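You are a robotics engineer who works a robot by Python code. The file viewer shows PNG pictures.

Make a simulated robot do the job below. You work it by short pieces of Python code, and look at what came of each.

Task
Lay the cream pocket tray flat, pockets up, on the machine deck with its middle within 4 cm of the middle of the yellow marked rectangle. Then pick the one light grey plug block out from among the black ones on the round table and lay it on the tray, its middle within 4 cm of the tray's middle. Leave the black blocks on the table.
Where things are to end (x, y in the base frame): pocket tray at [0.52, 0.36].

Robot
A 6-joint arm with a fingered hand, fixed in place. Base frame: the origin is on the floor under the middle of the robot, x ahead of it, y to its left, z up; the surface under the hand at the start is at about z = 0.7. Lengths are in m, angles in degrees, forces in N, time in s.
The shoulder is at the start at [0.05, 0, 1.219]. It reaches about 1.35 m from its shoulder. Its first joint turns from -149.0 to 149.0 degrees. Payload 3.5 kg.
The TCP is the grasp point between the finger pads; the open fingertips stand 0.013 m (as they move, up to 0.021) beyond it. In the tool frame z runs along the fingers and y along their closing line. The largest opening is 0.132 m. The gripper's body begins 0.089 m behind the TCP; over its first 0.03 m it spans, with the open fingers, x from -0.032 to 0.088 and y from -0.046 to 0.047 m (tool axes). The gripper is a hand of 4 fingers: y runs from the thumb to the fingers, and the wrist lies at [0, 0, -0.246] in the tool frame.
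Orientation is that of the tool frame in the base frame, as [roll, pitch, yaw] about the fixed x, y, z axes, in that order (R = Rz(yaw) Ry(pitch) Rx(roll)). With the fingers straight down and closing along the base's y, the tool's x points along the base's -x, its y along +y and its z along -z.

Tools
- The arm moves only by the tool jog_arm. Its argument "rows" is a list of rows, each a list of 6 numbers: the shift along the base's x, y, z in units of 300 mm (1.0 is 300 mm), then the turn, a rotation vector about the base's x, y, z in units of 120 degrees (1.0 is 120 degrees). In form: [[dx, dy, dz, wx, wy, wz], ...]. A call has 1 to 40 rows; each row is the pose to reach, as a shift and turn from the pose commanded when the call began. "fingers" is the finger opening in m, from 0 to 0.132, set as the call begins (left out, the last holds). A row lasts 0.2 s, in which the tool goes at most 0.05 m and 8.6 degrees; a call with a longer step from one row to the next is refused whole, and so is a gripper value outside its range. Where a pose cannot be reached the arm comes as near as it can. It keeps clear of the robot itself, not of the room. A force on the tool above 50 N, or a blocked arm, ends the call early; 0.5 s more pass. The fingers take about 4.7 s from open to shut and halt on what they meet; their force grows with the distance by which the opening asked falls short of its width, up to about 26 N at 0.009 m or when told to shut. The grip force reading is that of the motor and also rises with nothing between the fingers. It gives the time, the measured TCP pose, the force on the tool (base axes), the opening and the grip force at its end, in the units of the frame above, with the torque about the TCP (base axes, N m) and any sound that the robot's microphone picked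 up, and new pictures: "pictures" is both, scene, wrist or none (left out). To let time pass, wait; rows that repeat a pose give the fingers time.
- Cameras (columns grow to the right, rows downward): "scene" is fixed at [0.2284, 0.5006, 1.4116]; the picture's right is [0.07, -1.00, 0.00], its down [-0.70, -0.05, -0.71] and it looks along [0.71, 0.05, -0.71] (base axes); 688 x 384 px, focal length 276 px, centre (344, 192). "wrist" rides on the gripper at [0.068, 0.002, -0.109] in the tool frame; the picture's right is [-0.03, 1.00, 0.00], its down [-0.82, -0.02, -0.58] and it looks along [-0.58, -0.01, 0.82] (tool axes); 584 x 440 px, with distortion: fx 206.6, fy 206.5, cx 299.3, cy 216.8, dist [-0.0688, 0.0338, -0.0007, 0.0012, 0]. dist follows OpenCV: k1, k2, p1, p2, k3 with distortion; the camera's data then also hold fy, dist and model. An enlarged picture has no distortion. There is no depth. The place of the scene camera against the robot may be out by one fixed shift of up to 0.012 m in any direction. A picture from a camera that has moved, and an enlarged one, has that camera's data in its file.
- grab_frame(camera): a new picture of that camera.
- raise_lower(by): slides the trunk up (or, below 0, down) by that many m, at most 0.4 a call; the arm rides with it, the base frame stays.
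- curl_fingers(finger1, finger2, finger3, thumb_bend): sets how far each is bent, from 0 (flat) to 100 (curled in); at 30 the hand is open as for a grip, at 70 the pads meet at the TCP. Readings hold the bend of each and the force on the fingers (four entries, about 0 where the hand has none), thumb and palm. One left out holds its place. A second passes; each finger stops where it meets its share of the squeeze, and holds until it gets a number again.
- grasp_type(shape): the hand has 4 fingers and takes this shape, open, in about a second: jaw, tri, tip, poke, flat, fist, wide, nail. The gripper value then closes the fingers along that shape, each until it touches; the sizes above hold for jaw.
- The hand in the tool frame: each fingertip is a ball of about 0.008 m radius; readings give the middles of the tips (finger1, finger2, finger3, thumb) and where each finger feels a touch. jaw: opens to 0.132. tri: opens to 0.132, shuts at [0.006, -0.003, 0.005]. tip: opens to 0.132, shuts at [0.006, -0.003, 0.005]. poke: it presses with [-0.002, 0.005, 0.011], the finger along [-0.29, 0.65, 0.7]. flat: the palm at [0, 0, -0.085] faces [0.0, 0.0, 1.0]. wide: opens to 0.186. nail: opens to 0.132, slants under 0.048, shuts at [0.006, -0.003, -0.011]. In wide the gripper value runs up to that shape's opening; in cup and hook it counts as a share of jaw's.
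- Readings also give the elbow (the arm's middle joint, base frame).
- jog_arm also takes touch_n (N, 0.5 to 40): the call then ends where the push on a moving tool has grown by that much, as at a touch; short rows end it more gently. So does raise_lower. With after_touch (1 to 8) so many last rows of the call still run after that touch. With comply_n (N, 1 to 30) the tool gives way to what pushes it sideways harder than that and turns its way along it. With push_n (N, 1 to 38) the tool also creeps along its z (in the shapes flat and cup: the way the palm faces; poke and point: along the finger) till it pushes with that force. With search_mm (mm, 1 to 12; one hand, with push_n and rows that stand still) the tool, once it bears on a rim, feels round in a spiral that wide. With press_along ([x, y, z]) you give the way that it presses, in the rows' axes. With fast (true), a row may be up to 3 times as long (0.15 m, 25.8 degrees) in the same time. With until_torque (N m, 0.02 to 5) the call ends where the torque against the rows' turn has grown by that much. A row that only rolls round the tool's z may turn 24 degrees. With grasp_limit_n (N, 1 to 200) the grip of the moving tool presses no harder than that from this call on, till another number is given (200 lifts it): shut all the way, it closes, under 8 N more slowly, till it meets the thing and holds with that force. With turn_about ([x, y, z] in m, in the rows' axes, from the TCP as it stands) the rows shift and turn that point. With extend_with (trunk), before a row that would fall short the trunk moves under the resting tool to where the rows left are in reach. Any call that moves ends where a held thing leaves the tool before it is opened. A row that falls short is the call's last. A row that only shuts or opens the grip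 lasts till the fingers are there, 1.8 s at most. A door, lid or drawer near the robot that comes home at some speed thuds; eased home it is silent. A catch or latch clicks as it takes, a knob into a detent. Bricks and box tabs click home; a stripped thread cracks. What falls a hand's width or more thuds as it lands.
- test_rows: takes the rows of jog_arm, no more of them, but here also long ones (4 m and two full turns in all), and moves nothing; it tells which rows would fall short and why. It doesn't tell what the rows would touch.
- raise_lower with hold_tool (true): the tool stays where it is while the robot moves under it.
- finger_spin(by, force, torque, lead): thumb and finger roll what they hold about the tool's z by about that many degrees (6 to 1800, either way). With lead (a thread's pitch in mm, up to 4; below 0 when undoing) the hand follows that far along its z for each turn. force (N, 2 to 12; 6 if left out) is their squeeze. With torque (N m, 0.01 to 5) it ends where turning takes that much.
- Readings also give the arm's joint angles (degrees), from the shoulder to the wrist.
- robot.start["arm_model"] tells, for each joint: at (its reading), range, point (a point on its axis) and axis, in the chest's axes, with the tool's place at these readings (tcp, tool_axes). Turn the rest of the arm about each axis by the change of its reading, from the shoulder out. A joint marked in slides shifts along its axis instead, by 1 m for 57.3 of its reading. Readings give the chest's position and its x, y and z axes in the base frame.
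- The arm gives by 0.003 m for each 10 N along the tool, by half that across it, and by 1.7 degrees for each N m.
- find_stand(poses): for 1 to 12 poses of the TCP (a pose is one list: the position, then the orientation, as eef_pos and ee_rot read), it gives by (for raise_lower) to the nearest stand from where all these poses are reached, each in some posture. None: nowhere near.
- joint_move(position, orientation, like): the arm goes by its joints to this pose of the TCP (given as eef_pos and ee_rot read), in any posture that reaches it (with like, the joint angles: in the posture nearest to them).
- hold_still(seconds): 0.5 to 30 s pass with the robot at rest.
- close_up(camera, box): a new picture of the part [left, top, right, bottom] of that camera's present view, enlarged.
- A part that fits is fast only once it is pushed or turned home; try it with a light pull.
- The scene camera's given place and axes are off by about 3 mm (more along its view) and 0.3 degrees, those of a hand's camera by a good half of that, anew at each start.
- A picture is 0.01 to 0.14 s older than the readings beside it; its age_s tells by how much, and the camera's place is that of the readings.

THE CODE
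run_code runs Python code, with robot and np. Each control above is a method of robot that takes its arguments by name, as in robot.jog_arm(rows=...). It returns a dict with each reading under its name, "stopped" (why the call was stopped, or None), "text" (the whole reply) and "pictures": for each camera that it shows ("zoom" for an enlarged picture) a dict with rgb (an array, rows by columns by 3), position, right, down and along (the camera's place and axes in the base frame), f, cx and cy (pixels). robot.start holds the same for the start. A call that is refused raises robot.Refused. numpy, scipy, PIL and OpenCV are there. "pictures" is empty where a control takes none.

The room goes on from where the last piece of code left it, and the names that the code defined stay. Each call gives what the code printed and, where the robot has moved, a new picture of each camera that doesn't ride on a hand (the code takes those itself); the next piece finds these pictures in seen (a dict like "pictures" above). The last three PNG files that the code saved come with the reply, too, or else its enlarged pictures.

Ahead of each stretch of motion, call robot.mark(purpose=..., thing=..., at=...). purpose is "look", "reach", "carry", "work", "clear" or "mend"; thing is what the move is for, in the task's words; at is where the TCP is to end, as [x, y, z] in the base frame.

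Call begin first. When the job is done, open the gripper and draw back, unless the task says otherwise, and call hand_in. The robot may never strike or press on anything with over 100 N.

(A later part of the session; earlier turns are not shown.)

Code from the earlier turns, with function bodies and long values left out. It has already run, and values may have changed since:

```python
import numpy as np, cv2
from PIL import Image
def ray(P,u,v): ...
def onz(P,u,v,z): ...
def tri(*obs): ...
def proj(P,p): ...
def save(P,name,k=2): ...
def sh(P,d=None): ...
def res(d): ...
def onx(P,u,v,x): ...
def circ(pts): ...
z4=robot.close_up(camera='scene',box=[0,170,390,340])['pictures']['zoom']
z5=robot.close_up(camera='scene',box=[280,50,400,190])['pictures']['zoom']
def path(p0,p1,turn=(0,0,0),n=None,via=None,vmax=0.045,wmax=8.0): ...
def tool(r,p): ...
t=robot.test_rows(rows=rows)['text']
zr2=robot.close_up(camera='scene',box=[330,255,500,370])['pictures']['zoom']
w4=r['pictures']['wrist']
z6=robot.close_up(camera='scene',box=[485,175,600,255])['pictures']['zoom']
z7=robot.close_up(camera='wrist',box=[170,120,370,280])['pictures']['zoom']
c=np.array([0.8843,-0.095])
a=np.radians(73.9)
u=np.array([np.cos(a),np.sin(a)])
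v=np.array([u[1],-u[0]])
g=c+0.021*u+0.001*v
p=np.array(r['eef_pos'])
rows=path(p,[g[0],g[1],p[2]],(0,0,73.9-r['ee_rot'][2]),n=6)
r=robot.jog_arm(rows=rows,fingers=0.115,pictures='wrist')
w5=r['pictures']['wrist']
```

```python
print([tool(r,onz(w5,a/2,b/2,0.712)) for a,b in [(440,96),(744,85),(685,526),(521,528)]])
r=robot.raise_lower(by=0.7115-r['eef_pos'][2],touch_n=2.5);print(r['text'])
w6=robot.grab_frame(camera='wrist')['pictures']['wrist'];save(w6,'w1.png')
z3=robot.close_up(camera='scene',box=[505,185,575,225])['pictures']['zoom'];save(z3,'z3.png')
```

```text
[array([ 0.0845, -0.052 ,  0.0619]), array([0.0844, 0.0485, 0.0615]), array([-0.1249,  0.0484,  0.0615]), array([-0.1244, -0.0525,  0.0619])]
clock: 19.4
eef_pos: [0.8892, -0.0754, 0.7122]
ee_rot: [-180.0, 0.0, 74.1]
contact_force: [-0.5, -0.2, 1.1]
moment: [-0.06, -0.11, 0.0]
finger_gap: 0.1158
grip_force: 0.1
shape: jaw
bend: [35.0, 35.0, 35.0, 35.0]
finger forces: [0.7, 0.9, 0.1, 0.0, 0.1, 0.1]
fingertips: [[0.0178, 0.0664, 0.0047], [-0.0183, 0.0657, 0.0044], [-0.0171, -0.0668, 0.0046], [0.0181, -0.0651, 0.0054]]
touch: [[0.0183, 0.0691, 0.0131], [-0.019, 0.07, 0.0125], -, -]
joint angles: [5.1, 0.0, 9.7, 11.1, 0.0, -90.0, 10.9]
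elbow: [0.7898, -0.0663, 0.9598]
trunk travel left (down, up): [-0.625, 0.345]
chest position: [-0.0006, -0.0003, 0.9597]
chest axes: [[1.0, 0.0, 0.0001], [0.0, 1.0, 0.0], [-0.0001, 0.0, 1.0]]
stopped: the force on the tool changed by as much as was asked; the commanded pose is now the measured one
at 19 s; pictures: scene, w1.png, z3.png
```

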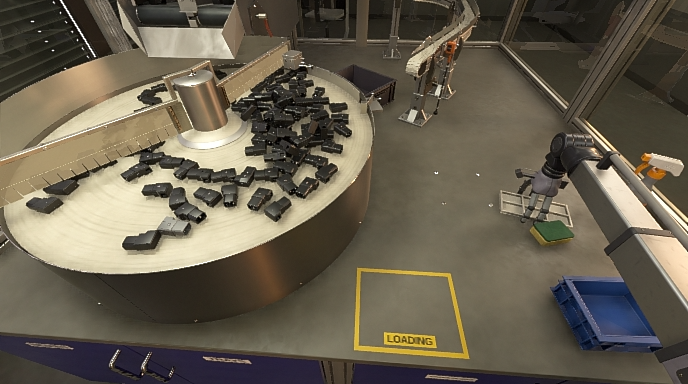

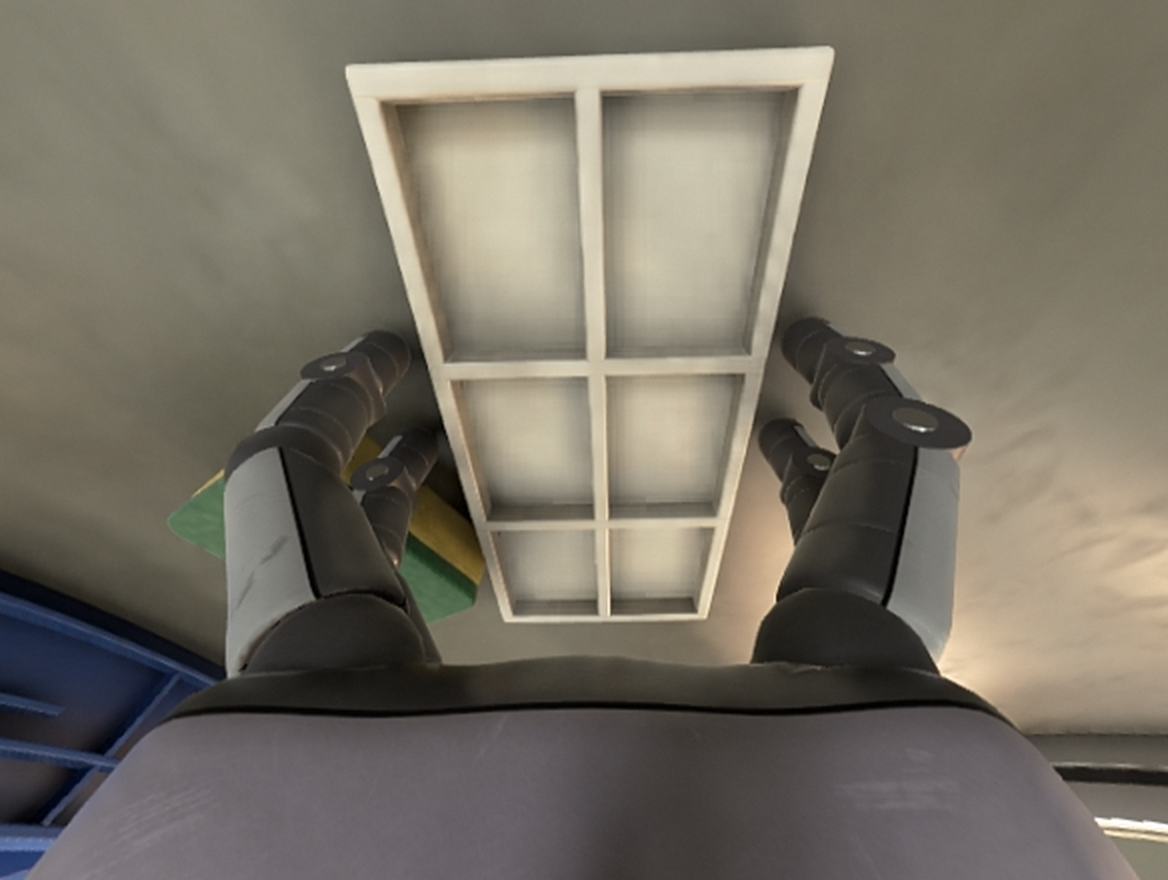

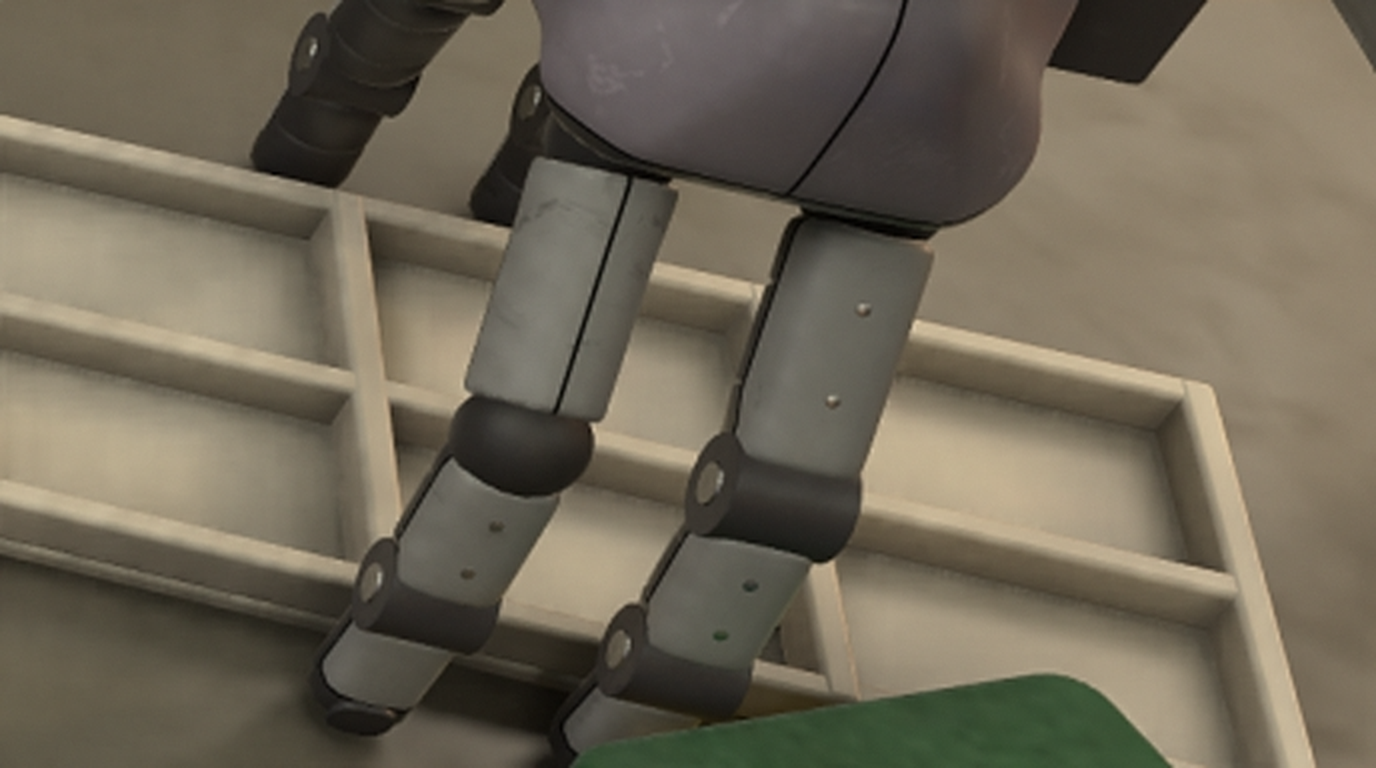

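```python
r=robot.jog_arm(rows=[[0]*6],fingers=0.088,grasp_limit_n=10,pictures='wrist');print(r['text'])
w6=r['pictures']['wrist'];save(w6,'w1.png')
```

```text
clock: 20.6
eef_pos: [0.89, -0.0748, 0.7129]
ee_rot: [-180.0, 0.0, 74.0]
contact_force: [1.6, -0.9, 12.1]
mean force: [0.84, -0.15, 6.85]
moment: [-0.02, -0.07, -0.06]
finger_gap: 0.0993
grip_force: 9.5
shape: jaw
bend: [40.0, 40.0, 40.0, 39.0]
finger forces: [9.0, 8.9, 9.0, 0.1, 6.2, 0.1]
fingertips: [[0.0184, 0.0568, 0.0067], [-0.0184, 0.0567, 0.0059], [-0.0188, -0.0575, 0.0047], [0.018, -0.057, 0.0058]]
touch: [[0.0179, 0.0554, 0.0087], [-0.0183, 0.0549, 0.0091], [-0.0182, -0.0547, 0.0092], [0.0174, -0.0531, 0.0064]]
joint angles: [5.1, 0.0, 9.7, 11.1, 0.0, -90.0, 11.0]
elbow: [0.7898, -0.0663, 0.9598]
joints allow a turn about the tool's z of: [160.0, -180.0]
trunk travel left (down, up): [-0.625, 0.345]
chest position: [-0.002, 0.0008, 0.9599]
chest axes: [[1.0, 0.0, 0.001], [0.0, 1.0, -0.0001], [-0.001, 0.0001, 1.0]]
at 21 s; pictures: scene, w1.png
```

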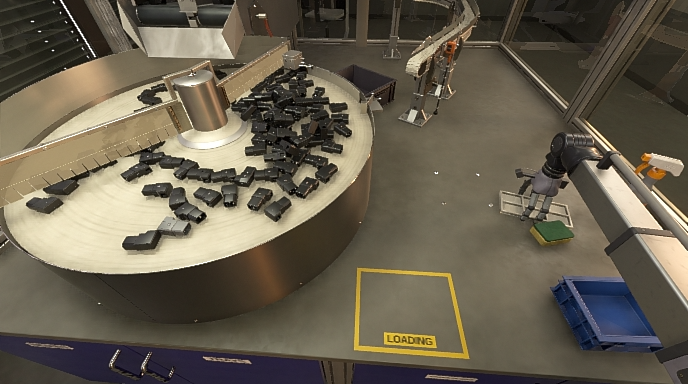

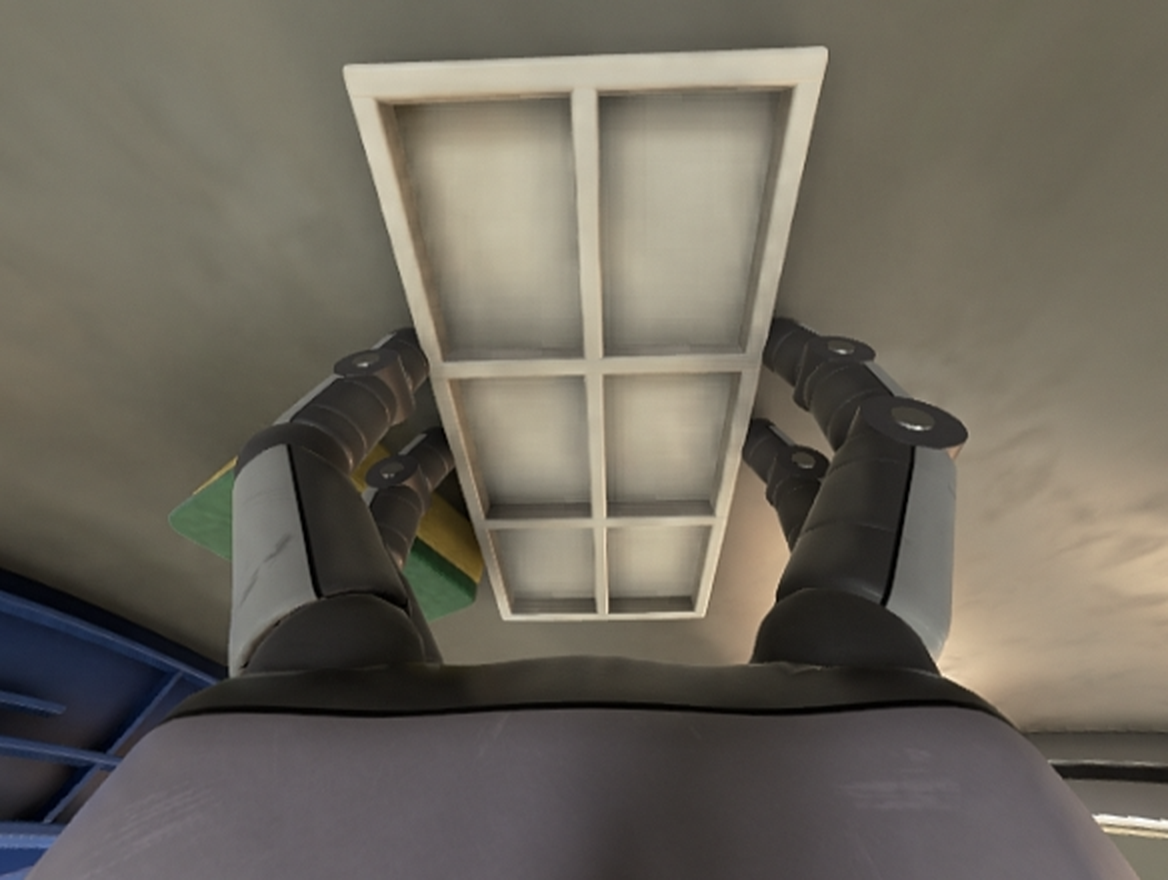

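```python
robot.mark(purpose='carry',thing='cream pocket tray',at=[0.521,0.379,0.714])
r=robot.raise_lower(by=0.027);print(r['text'])
w7=robot.grab_frame(camera='wrist')['pictures']['wrist'];save(w7,'w1.png')
z6=robot.close_up(camera='scene',box=[485,175,600,255])['pictures']['zoom'];save(z6,'z1.png')
```

```text
clock: 21.7
eef_pos: [0.8914, -0.0746, 0.7405]
ee_rot: [-179.7, -0.1, 74.0]
contact_force: [0.0, 0.1, -1.0]
moment: [0.01, 0.02, -0.02]
finger_gap: 0.0992
grip_force: 10.1
shape: jaw
bend: [41.0, 41.0, 40.0, 41.0]
finger forces: [6.8, 6.7, 7.6, 0.0, 5.8, 0.1]
fingertips: [[0.0184, 0.0564, 0.0062], [-0.0178, 0.0559, 0.0062], [-0.0176, -0.0567, 0.0054], [0.0178, -0.0573, 0.0067]]
touch: [[0.018, 0.051, 0.0061], [-0.0181, 0.0515, 0.0053], [-0.0176, -0.0517, 0.0049], [0.0184, -0.0514, 0.0046]]
joint angles: [5.1, 0.0, 9.7, 11.1, 0.1, -90.2, 10.9]
elbow: [0.7909, -0.0651, 0.9866]
trunk travel left (down, up): [-0.652, 0.318]
chest position: [-0.0011, 0.0003, 0.9862]
chest axes: [[1.0, 0.0, -0.0001], [0.0, 1.0, 0.0], [0.0001, 0.0, 1.0]]
at 22 s; pictures: scene, w1.png, z1.png
```

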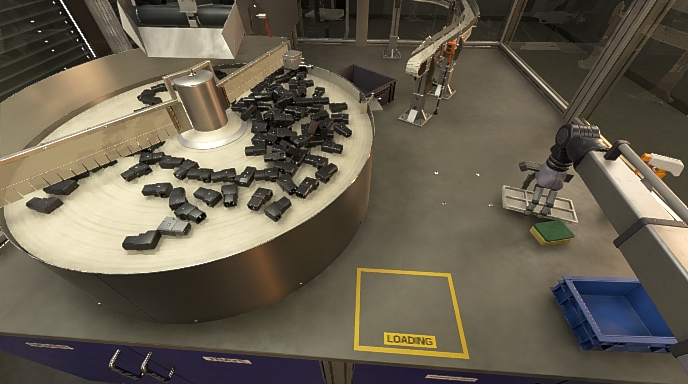

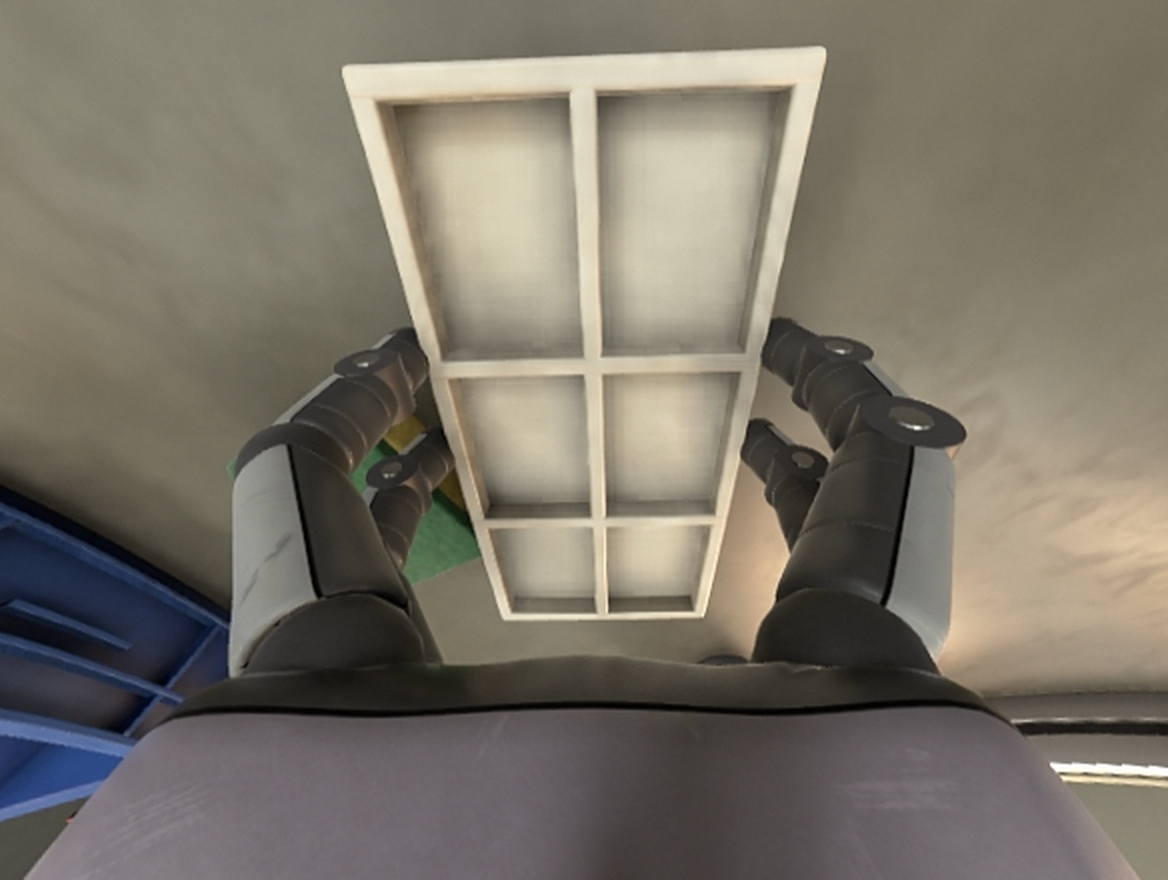

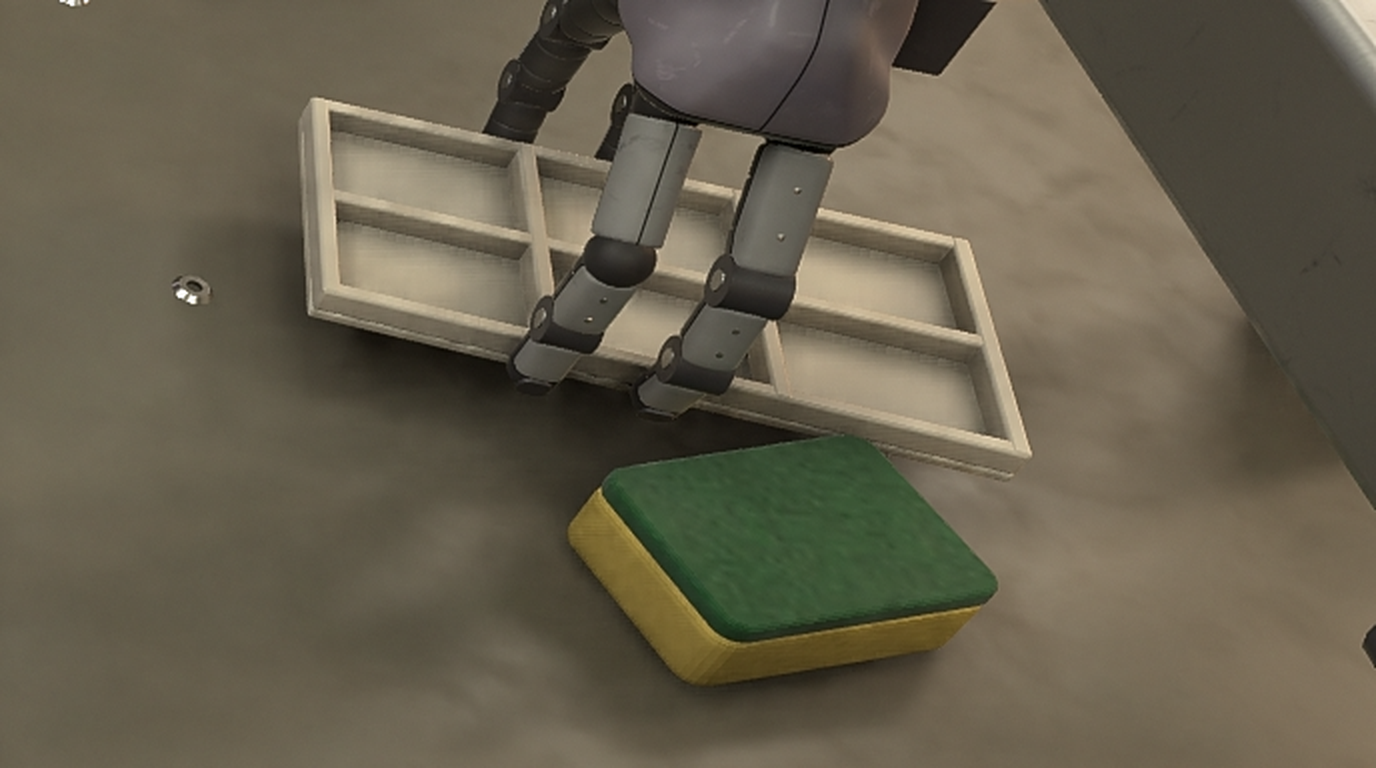

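```python
p=np.array(r['eef_pos']);goal=np.array([0.5215,0.3795,p[2]]);via=np.array([0.925,0.20,p[2]])
n=30
vv=np.array([min(1,np.sin(np.pi/2*min(1,(i+0.6)/8))**1.5,np.sin(np.pi/2*min(1,(n-i-0.4)/9))**1.5) for i in range(n)]);sa=np.cumsum(vv)/vv.sum()
tt=np.linspace(0,1,500)[:,None];B=2*tt*(1-tt)*(via-p)+tt*tt*(goal-p);L=np.r_[0,np.cumsum(np.linalg.norm(np.diff(B,axis=0),axis=1))]
pts=np.array([np.interp(sa*L[-1],L,B[:,k]) for k in range(3)]).T;ang=16.0*sa
sp=np.array([[0.799,-0.046],[0.819,-0.136],[0.760,-0.157],[0.733,-0.066]])
for q,aa in list(zip(pts,ang))[:16]:
    a=np.radians(74+aa);u=np.array([np.cos(a),np.sin(a)]);v=np.array([u[1],-u[0]]);cc=(p+q)[:2]
    poly=np.array([cc+i*u+j*v for i,j in [(0.085,-0.052),(0.085,0.05),(-0.125,0.05),(-0.125,-0.052)]],np.float32)*1000
    print(round(min(-cv2.pointPolygonTest(poly,tuple(map(float,s*1000)),True) for s in sp)),end=' ')
rows=np.c_[pts/0.3,np.zeros((n,2)),ang/120].tolist();print(np.linalg.norm(np.diff(pts,axis=0),axis=1).max())
t=robot.test_rows(rows=rows)['text'];print(t)
if t.startswith('every'):
    r=robot.jog_arm(rows=rows,pictures='wrist');print(r['text']);w8=r['pictures']['wrist'];save(w8,'w1.png')
    if not r['stopped'] and r['finger_gap']>0.095:
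        r=robot.raise_lower(by=0.7135-r['eef_pos'][2],touch_n=2.5);print(r['text'])
zr2=robot.close_up(camera='scene',box=[330,255,500,370])['pictures']['zoom'];save(zr2,'zr.png')
```

```text
1 0 -1 -4 1 23 19 8 11 34 55 75 94 113 131 149 0.0278186636465893
every row is in reach
fingertips at the last pose, as now bent (base frame): [[0.577, 0.397, 0.734], [0.577, 0.361, 0.734], [0.464, 0.361, 0.734], [0.464, 0.397, 0.733]]
clock: 27.8
eef_pos: [0.5198, 0.3784, 0.7401]
ee_rot: [-179.8, -0.2, 90.0]
contact_force: [-0.3, -0.4, -0.7]
moment: [0.01, -0.02, -0.01]
finger_gap: 0.0982
grip_force: 10.1
shape: jaw
bend: [41.0, 41.0, 40.0, 41.0]
finger forces: [6.8, 6.8, 7.9, 0.0, 5.7, 0.0]
fingertips: [[0.0184, 0.0564, 0.0062], [-0.0178, 0.0559, 0.0062], [-0.0176, -0.0567, 0.0054], [0.0188, -0.0569, 0.0058]]
touch: [[0.0179, 0.0507, 0.0057], [-0.0182, 0.0506, 0.006], [-0.0178, -0.0511, 0.0058], [0.0182, -0.0506, 0.0044]]
joint angles: [-38.8, 0.0, 2.9, 4.1, 0.3, -90.0, 38.7]
elbow: [0.4442, 0.3191, 0.986]
joints allow a turn about the tool's z of: [130.0, -210.0]
trunk travel left (down, up): [-0.652, 0.318]
chest position: [-0.0012, 0.0004, 0.9863]
chest axes: [[1.0, 0.0, 0.0], [0.0, 1.0, -0.0001], [0.0, 0.0001, 1.0]]
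clock: 30.4
eef_pos: [0.5206, 0.379, 0.7145]
ee_rot: [-179.8, -0.2, 90.0]
contact_force: [-0.3, -0.4, -1.3]
moment: [-0.01, 0.02, 0.0]
finger_gap: 0.0982
grip_force: 9.7
shape: jaw
bend: [41.0, 41.0, 40.0, 41.0]
finger forces: [6.8, 7.1, 8.1, 0.0, 5.8, 0.1]
fingertips: [[0.0184, 0.0564, 0.0062], [-0.0178, 0.0559, 0.0062], [-0.0176, -0.0567, 0.0054], [0.0188, -0.0569, 0.0058]]
touch: [[0.0179, 0.0514, 0.007], [-0.0175, 0.0509, 0.0061], [-0.018, -0.0509, 0.006], [0.0178, -0.0514, 0.0035]]
joint angles: [-38.8, 0.0, 3.0, 4.1, 0.2, -90.0, 38.8]
elbow: [0.4442, 0.3112, 0.9622]
trunk travel left (down, up): [-0.626, 0.344]
chest position: [-0.0009, 0.0001, 0.9617]
chest axes: [[1.0, 0.0, -0.0001], [0.0, 1.0, 0.0], [0.0001, 0.0, 1.0]]
stopped: the force on the tool changed by as much as was asked; the commanded pose is now the measured one
at 30 s; pictures: scene, w1.png, zr.png
```

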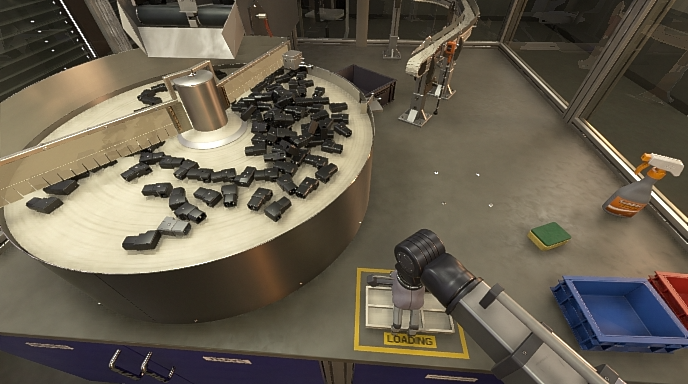

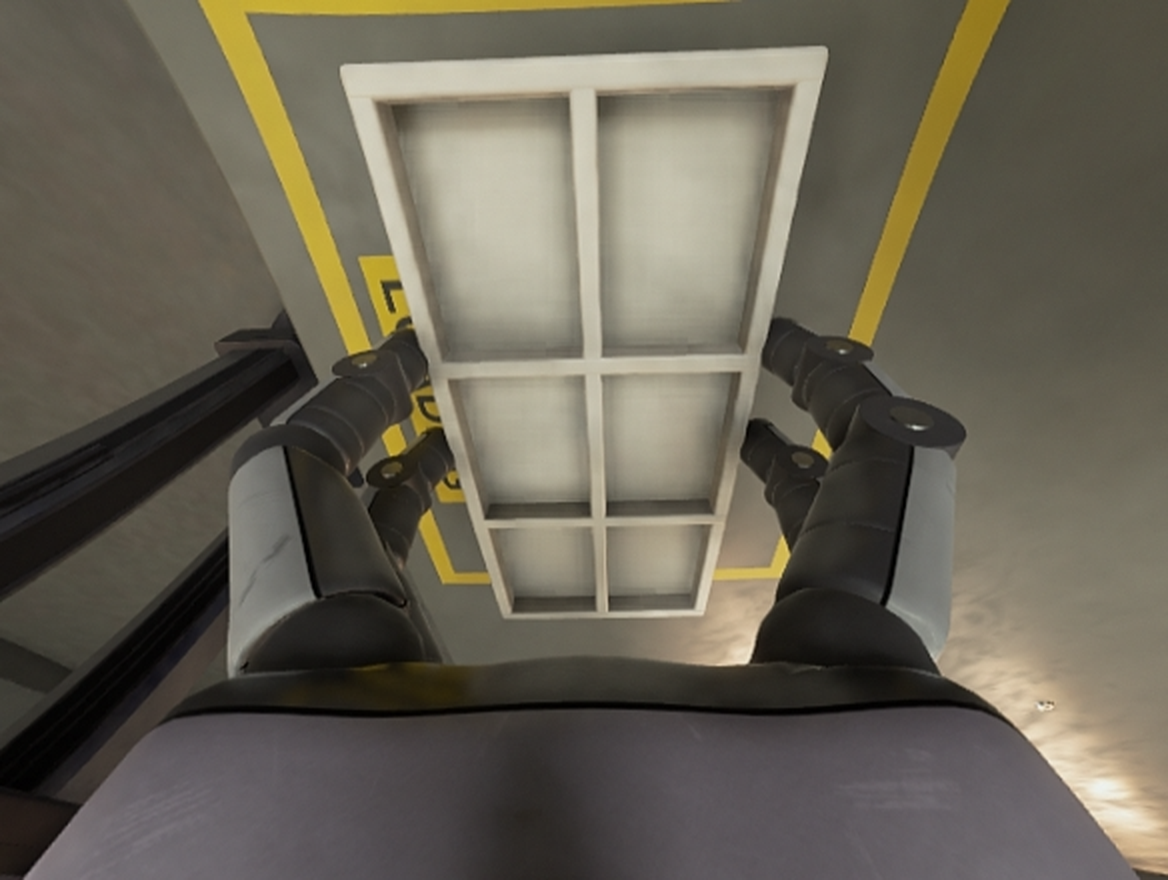

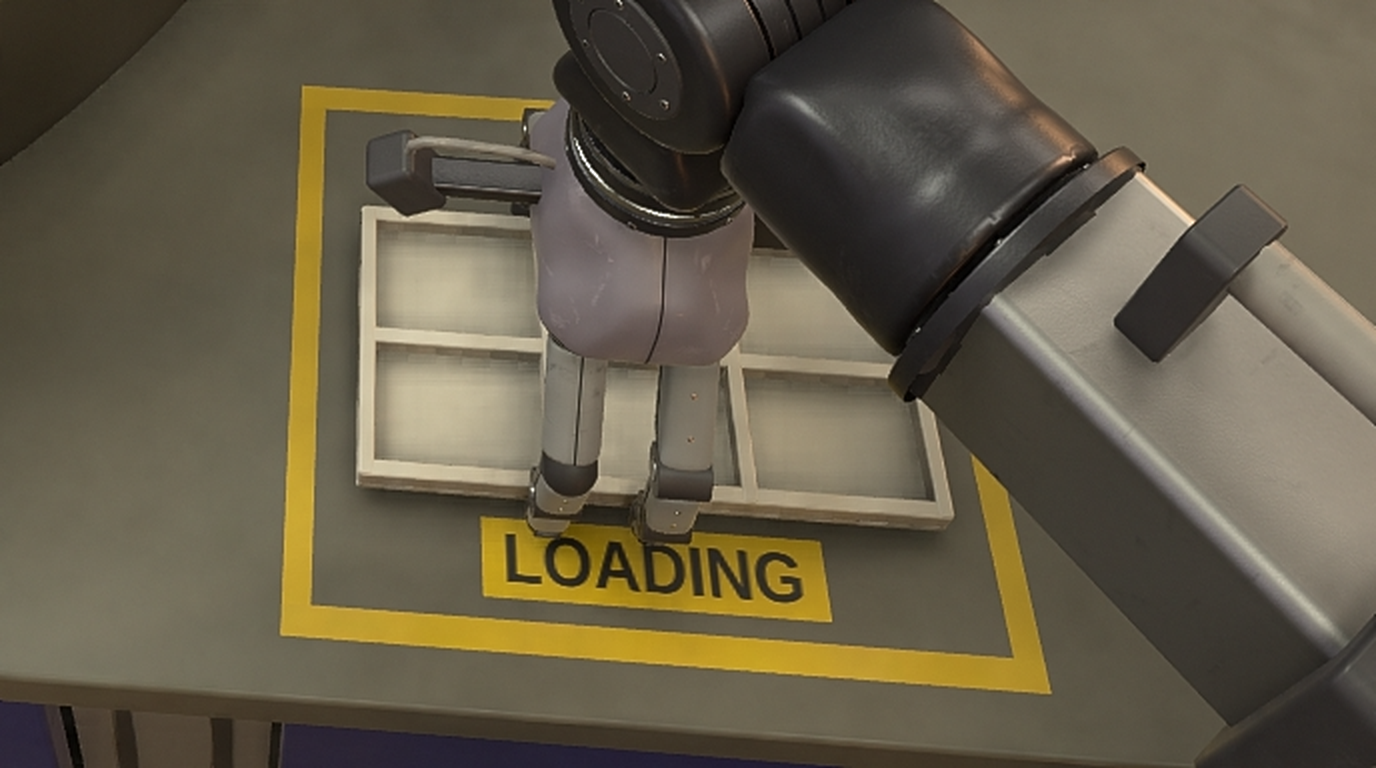

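```python
robot.mark(purpose='clear',thing='cream pocket tray',at=[0.521,0.379,0.985])
r=robot.jog_arm(rows=[[0]*6],fingers=0.116);print(r['text'])
if r['finger_gap']>0.11:
    r=robot.raise_lower(by=0.985-r['eef_pos'][2]);print(r['text'])
w9=robot.grab_frame(camera='wrist')['pictures']['wrist'];save(w9,'w1.png')
z6=robot.close_up(camera='scene',box=[485,175,600,255])['pictures']['zoom'];save(z6,'z1.png')
zb=robot.close_up(camera='scene',box=[135,195,215,255])['pictures']['zoom'];save(zb,'zb.png')
```

```text
clock: 31.8
eef_pos: [0.5207, 0.3787, 0.7147]
ee_rot: [-179.7, -0.2, 90.0]
contact_force: [-0.4, 0.7, 0.1]
mean force: [-0.08, -0.01, -0.13]
moment: [0.01, 0.0, -0.02]
finger_gap: 0.1156
grip_force: 0.1
shape: jaw
bend: [35.0, 35.0, 35.0, 35.0]
finger forces: [0.0, 0.0, 0.0, 0.0, 0.0, 0.0]
fingertips: [[0.0176, 0.0656, 0.0064], [-0.0185, 0.0652, 0.0061], [-0.0183, -0.0653, 0.005], [0.018, -0.0657, 0.0065]]
joint angles: [-38.8, 0.0, 3.0, 4.1, 0.3, -90.0, 38.7]
elbow: [0.4386, 0.3153, 0.9604]
joints allow a turn about the tool's z of: [130.0, -210.0]
trunk travel left (down, up): [-0.626, 0.344]
chest position: [-0.0003, 0.0, 0.9606]
chest axes: [[1.0, 0.0, 0.0], [0.0, 1.0, 0.0], [0.0, 0.0, 1.0]]
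clock: 35.2
eef_pos: [0.5204, 0.3796, 0.9851]
ee_rot: [-179.7, -0.2, 90.0]
contact_force: [0.2, 0.6, 0.2]
moment: [-0.01, -0.02, 0.02]
finger_gap: 0.1156
grip_force: 0.0
shape: jaw
bend: [35.0, 35.0, 35.0, 35.0]
finger forces: [0.1, 0.0, 0.1, 0.0, 0.0, 0.1]
fingertips: [[0.0176, 0.0656, 0.0064], [-0.0185, 0.0652, 0.0061], [-0.0183, -0.0653, 0.005], [0.018, -0.0657, 0.0065]]
joint angles: [-38.8, 0.0, 3.0, 4.1, 0.3, -90.0, 38.7]
elbow: [0.4443, 0.3169, 1.2321]
trunk travel left (down, up): [-0.896, 0.074]
chest position: [0.0006, -0.0002, 1.2313]
chest axes: [[1.0, 0.0, 0.0], [0.0, 1.0, 0.0], [0.0, 0.0, 1.0]]
at 35 s; pictures: scene, w1.png, z1.png, zb.png
```

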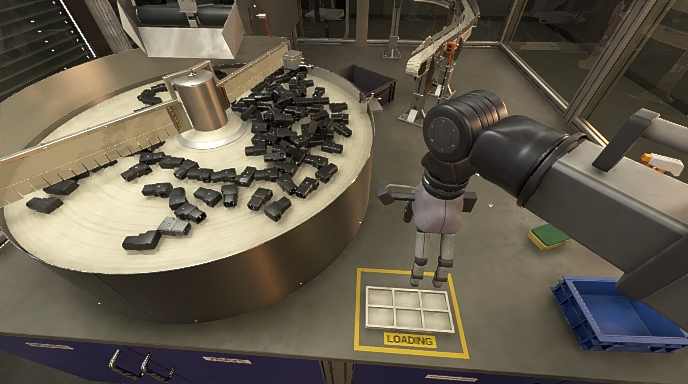

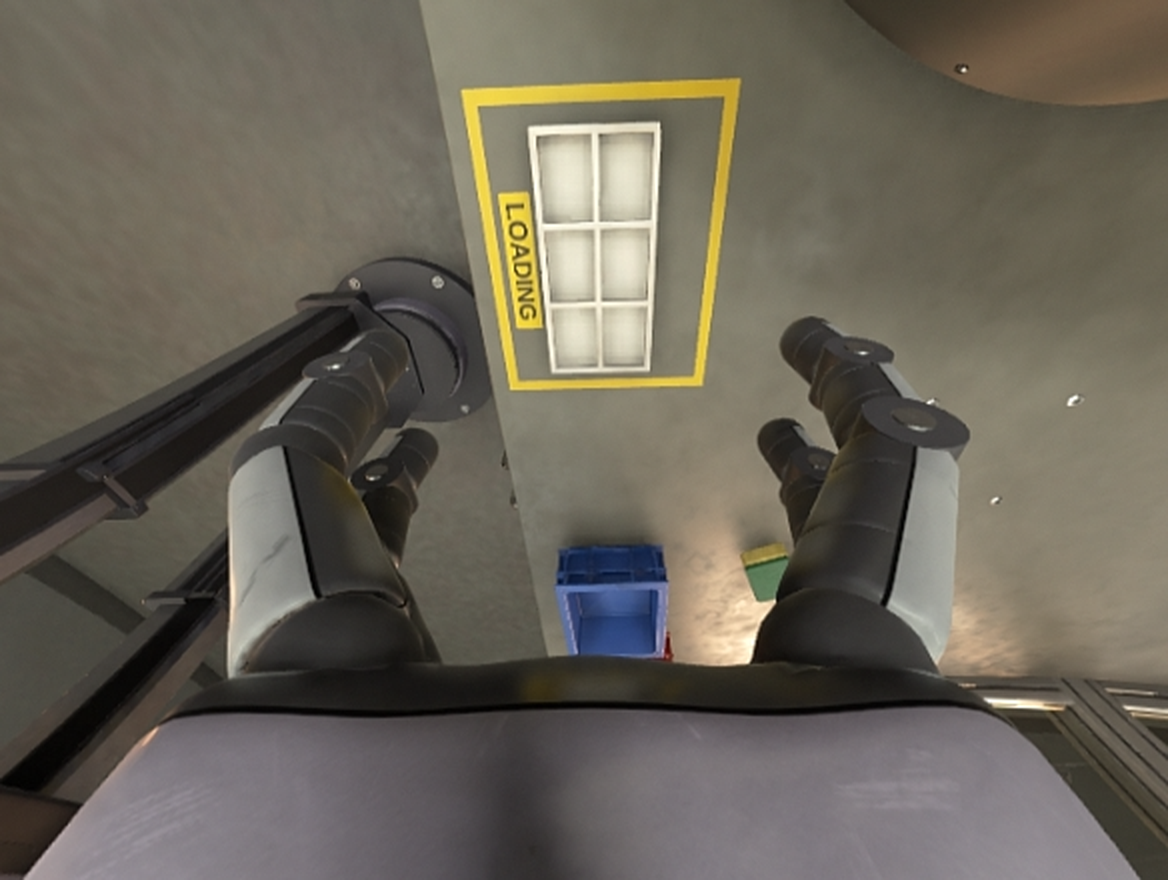

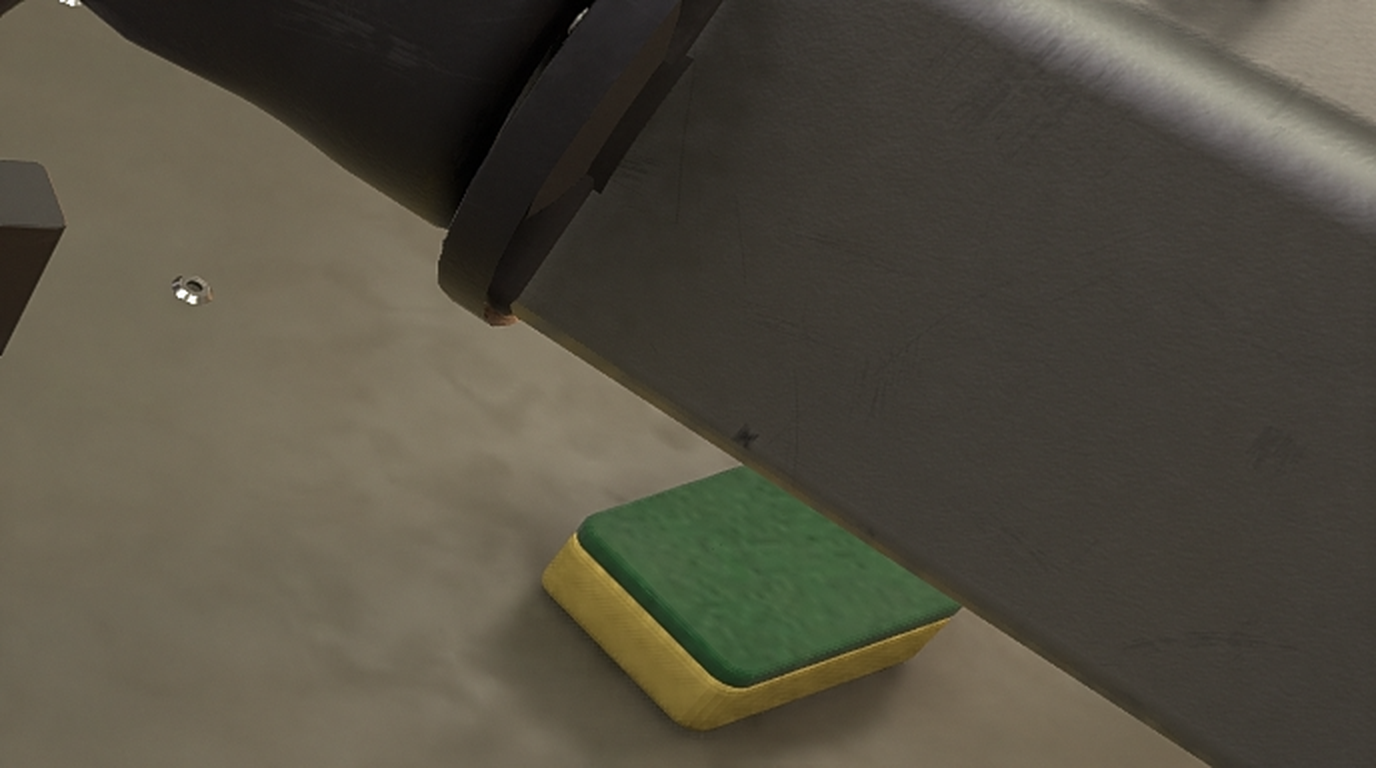

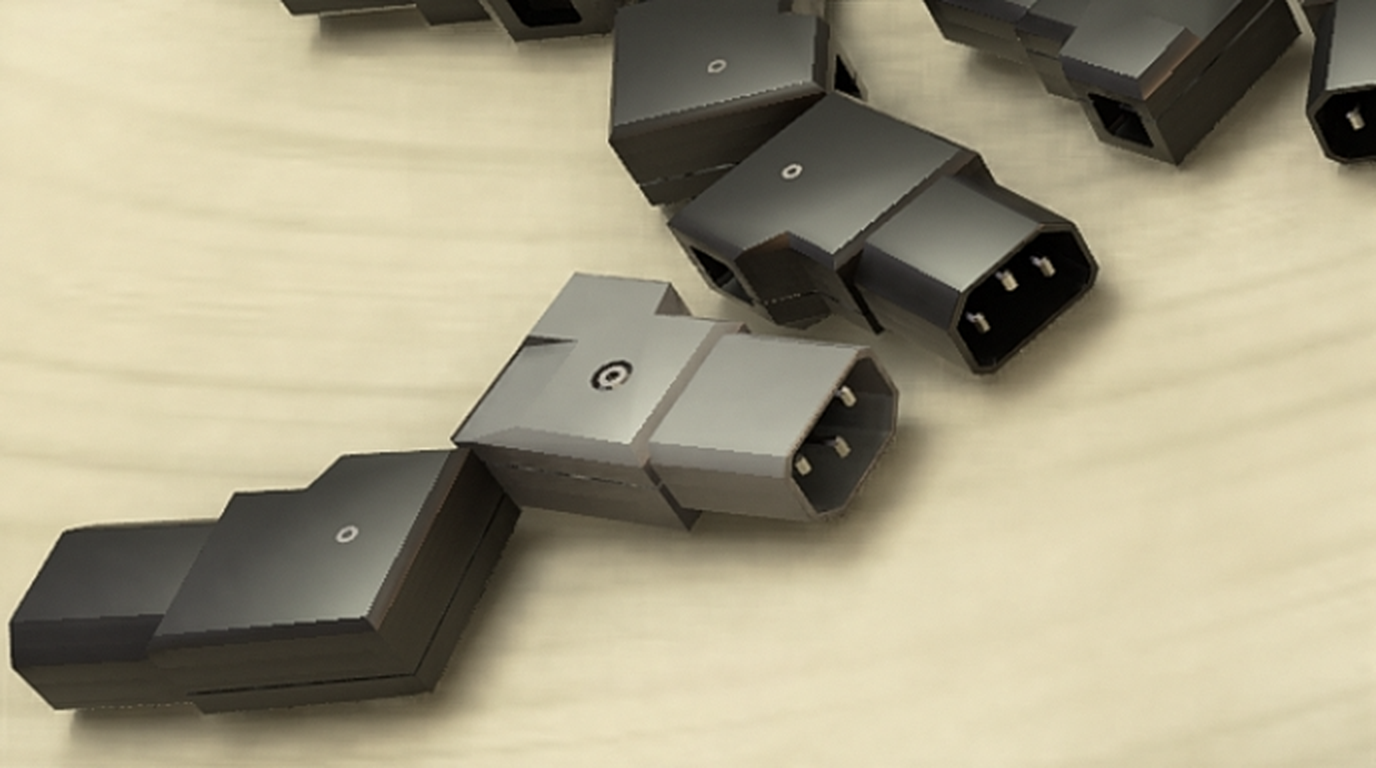

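```python
T=np.array([onz(w9,a/2,b/2,0.712) for a,b in [(528,126),(661,122),(650,371),(553,373)]]);Rr=np.array([onz(w9,a/2,b/2,0.70) for a,b in [(461,89),(741,78),(702,386),(511,390)]])
print('tray',T.mean(0),'rect',Rr.mean(0))
print('sponge',[onz(sh(z6),a/2,b/2,0.73) for a,b in [(578,525),(745,680)]])
base=[(440,596),(555,623),(700,624),(820,603),(950,560),(1063,497),(1150,438),(1225,365),(1275,290),(1298,215)]
print(circ(np.array([onz(sh(z4),a/2,b/2,0.7) for a,b in base])))
rim=[(40,335),(100,380),(200,423),(336,448),(500,443),(650,422),(800,388),(950,334),(1090,260),(1200,170),(1280,70)]
for h in (0.90,0.92,0.935,0.95):print(h,circ(np.array([onz(sh(z4),a/2,b/2,h) for a,b in rim])))
b=onz(sh(z4),555/2,623/2,0.7);print([(h,proj(sh(z4),b+[0,0,h])*2) for h in (0.22,0.23,0.24)])
# inner wall: vertical edge at the gate
for h in (0.92,0.935):
    t_=onz(sh(z5),797/2,228/2,h);print(t_,[(d,(proj(sh(z5),t_-[0,0,d])*2).round()) for d in (0.03,0.04,0.05,0.06)])
def topview(P,c,h,half=0.08,N=900):
    g=np.linspace(half,-half,N);X,Y=np.meshgrid(g,g,indexing='ij')
    Q=np.stack([X+c[0],Y+c[1],np.full_like(X,h)],-1).reshape(-1,3)
    uv=proj(P,Q).astype(np.float32)
    im=cv2.remap(P['rgb'],uv[0].reshape(N,N),uv[1].reshape(N,N),cv2.INTER_CUBIC)
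    im=np.clip((im/255.)**0.7*255,0,255).astype(np.uint8)
    f=lambda x,y:(int((c[1]+half-y)/(2*half)*N),int((c[0]+half-x)/(2*half)*N))
    for x in np.arange(np.ceil((c[0]-half)*50)/50,c[0]+half,0.02):
        cv2.line(im,f(x,c[1]+half),f(x,c[1]-half),(0,150,255),1);cv2.putText(im,'%.2f'%x,f(x,c[1]+half),0,0.5,(255,0,0),1)
    for y in np.arange(np.ceil((c[1]-half)*50)/50,c[1]+half,0.02):
        cv2.line(im,f(c[0]+half,y),f(c[0]-half,y),(0,150,255),1);cv2.putText(im,'%.2f'%y,f(c[0]-half+0.002,y),0,0.5,(255,0,0),1)
    return im,f
cb=onz(sh(zb),660/2,385/2,0.91);print(cb)
im,f=topview(sh(zb),cb,0.91);Image.fromarray(im).save('top.png')
```

```text
tray [0.5183 0.3596 0.712 ] rect [0.5231 0.3596 0.7   ]
sponge [array([ 0.775 , -0.0326,  0.73  ]), array([ 0.7185, -0.0593,  0.73  ])]
(array([0.9415, 0.9556]), np.float64(0.5022168858337923))
0.9 (array([1.0091, 1.0073]), np.float64(0.5478205658767027))
0.92 (array([0.9778, 0.9872]), np.float64(0.5261507853354745))
0.935 (array([0.9544, 0.9721]), np.float64(0.5098984499295539))
0.95 (array([0.931, 0.957]), np.float64(0.4936461145236334))
[(0.22, array([359.2751, 469.4024])), (0.23, array([347.5714, 460.2189])), (0.24, array([335.5426, 450.7804]))]
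[1.2663 0.5123 0.92  ] [(0.03, array([795., 268.])), (0.04, array([795., 281.])), (0.05, array([794., 293.])), (0.06, array([794., 306.]))]
[1.2339 0.5118 0.935 ] [(0.03, array([795., 269.])), (0.04, array([795., 282.])), (0.05, array([794., 295.])), (0.06, array([794., 308.]))]
[0.5813 0.914  0.91  ]
at 35 s; pictures: top.png
```

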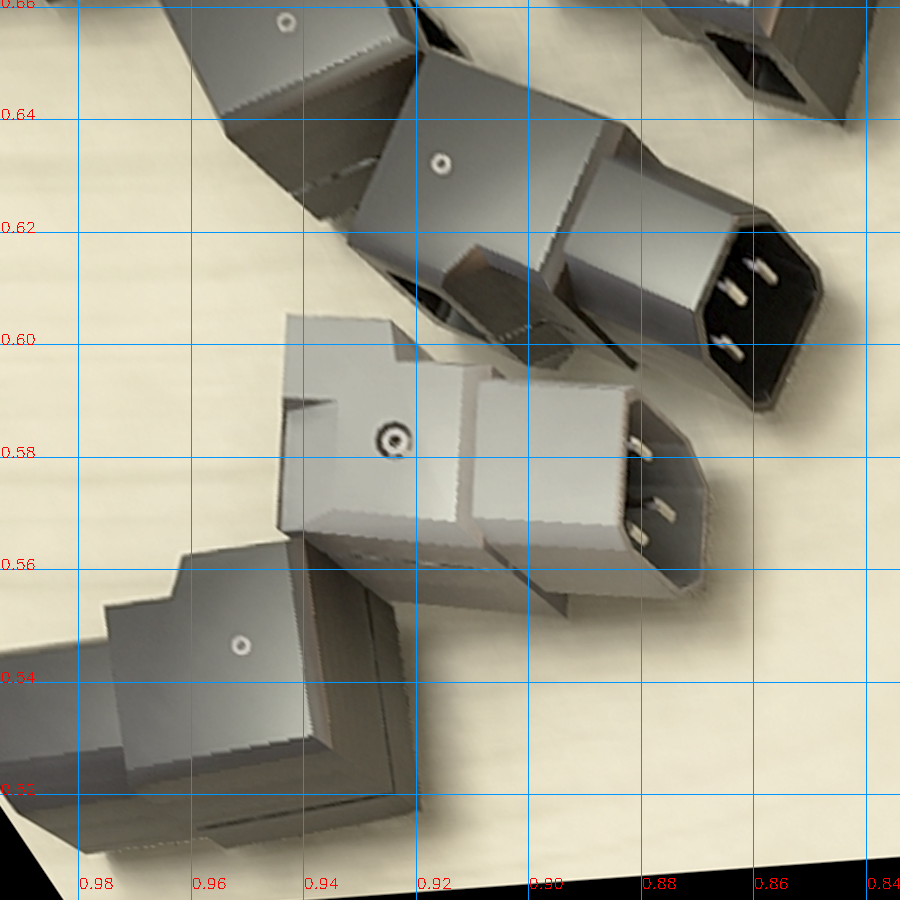

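```python
robot.mark(purpose='reach',thing='light grey plug block',at=[0.587,0.905,0.916])
r=robot.grasp_type(shape='tip');print(r['text'])
p=np.array(r['eef_pos'])
rows=path(p,[0.587,0.905,p[2]],(0,0,88));print(len(rows),robot.test_rows(rows=rows)['text'])
w9=robot.grab_frame(camera='wrist')['pictures']['wrist'];save(w9,'w1.png')
```

```text
clock: 36.1
eef_pos: [0.5205, 0.3807, 0.9841]
ee_rot: [-179.7, -0.2, 90.0]
contact_force: [0.4, -0.1, 0.0]
moment: [0.03, -0.01, 0.03]
finger_gap: 0.1318
grip_force: 0.0
shape: tip
bend: [30.0, 30.0, 30.0, 30.0]
finger forces: [0.0, 0.0, 0.0, 0.0, 0.1, 0.1]
fingertips: [[0.0186, 0.0744, 0.0049], [-0.0181, 0.0739, 0.0051], [-0.0173, -0.0733, 0.005], [0.0173, -0.0739, 0.0063]]
joint angles: [-38.8, 0.0, 3.0, 4.1, 0.3, -90.0, 38.7]
elbow: [0.4443, 0.3169, 1.2321]
trunk travel left (down, up): [-0.896, 0.074]
chest position: [-0.0008, 0.0006, 1.2316]
chest axes: [[1.0, 0.0, 0.0], [0.0, 1.0, 0.0], [0.0, 0.0, 1.0]]
15 every row is in reach
fingertips at the last pose, as now bent (base frame): [[0.571, 0.978, 0.98], [0.607, 0.977, 0.979], [0.602, 0.829, 0.98], [0.566, 0.83, 0.979]]
at 36 s; pictures: scene, w1.png
```

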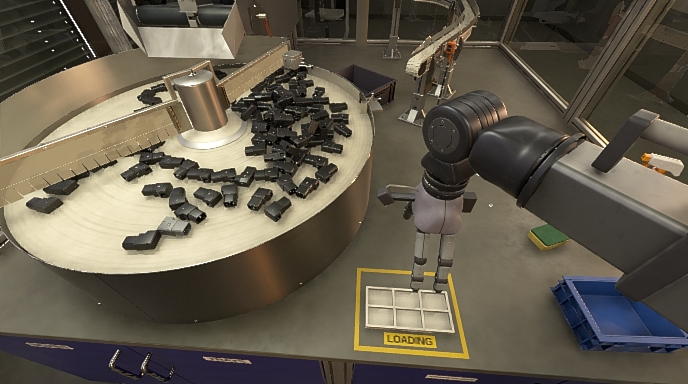

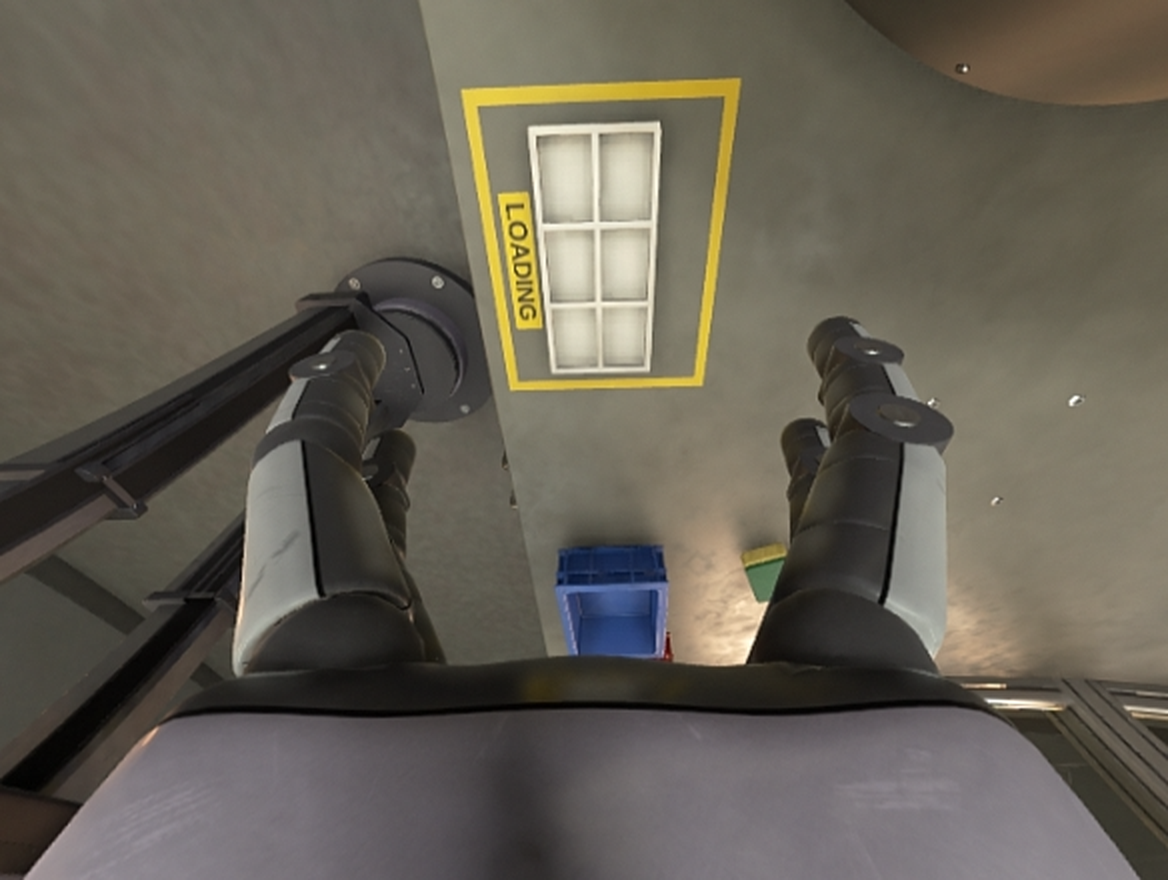

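```python
rows=path(p,[0.590,0.905,p[2]],(0,0,88),vmax=0.04)
r=robot.jog_arm(rows=rows,fingers=0.08,pictures='wrist');print(r['text'])
wa=r['pictures']['wrist'];save(wa,'w1.png')
q=proj(wa,[0.575,0.906,0.92]);print(q)
za=robot.close_up(camera='wrist',box=[int(q[0]-80),int(max(0,q[1]-60)),int(q[0]+80),int(max(0,q[1]-60)+120)])['pictures']['zoom'];save(za,'za.png')
```

```text
clock: 40.0
eef_pos: [0.5906, 0.9035, 0.9848]
ee_rot: [-179.6, -0.3, 178.1]
contact_force: [-0.6, 0.0, -0.6]
moment: [0.04, 0.0, -0.01]
finger_gap: 0.0795
grip_force: 0.0
shape: tip
bend: [46.0, 46.0, 46.0, 46.0]
finger forces: [0.0, 0.1, 0.0, 0.0, 0.0, 0.0]
fingertips: [[0.0181, 0.048, 0.0043], [-0.0174, 0.0479, 0.0046], [-0.0179, -0.0483, 0.0052], [0.0183, -0.0474, 0.0051]]
joint angles: [-59.1, 0.0, 15.9, 16.9, 0.1, -90.5, -29.0]
elbow: [0.5419, 0.8206, 1.2326]
joints allow a turn about the tool's z of: [200.0, -140.0]
trunk travel left (down, up): [-0.896, 0.074]
chest position: [0.0002, -0.0002, 1.2311]
chest axes: [[1.0, 0.0, 0.0], [0.0, 1.0, 0.0], [0.0, 0.0, 1.0]]
[301.0525 149.5532]
at 40 s; pictures: scene, w1.png, za.png
```

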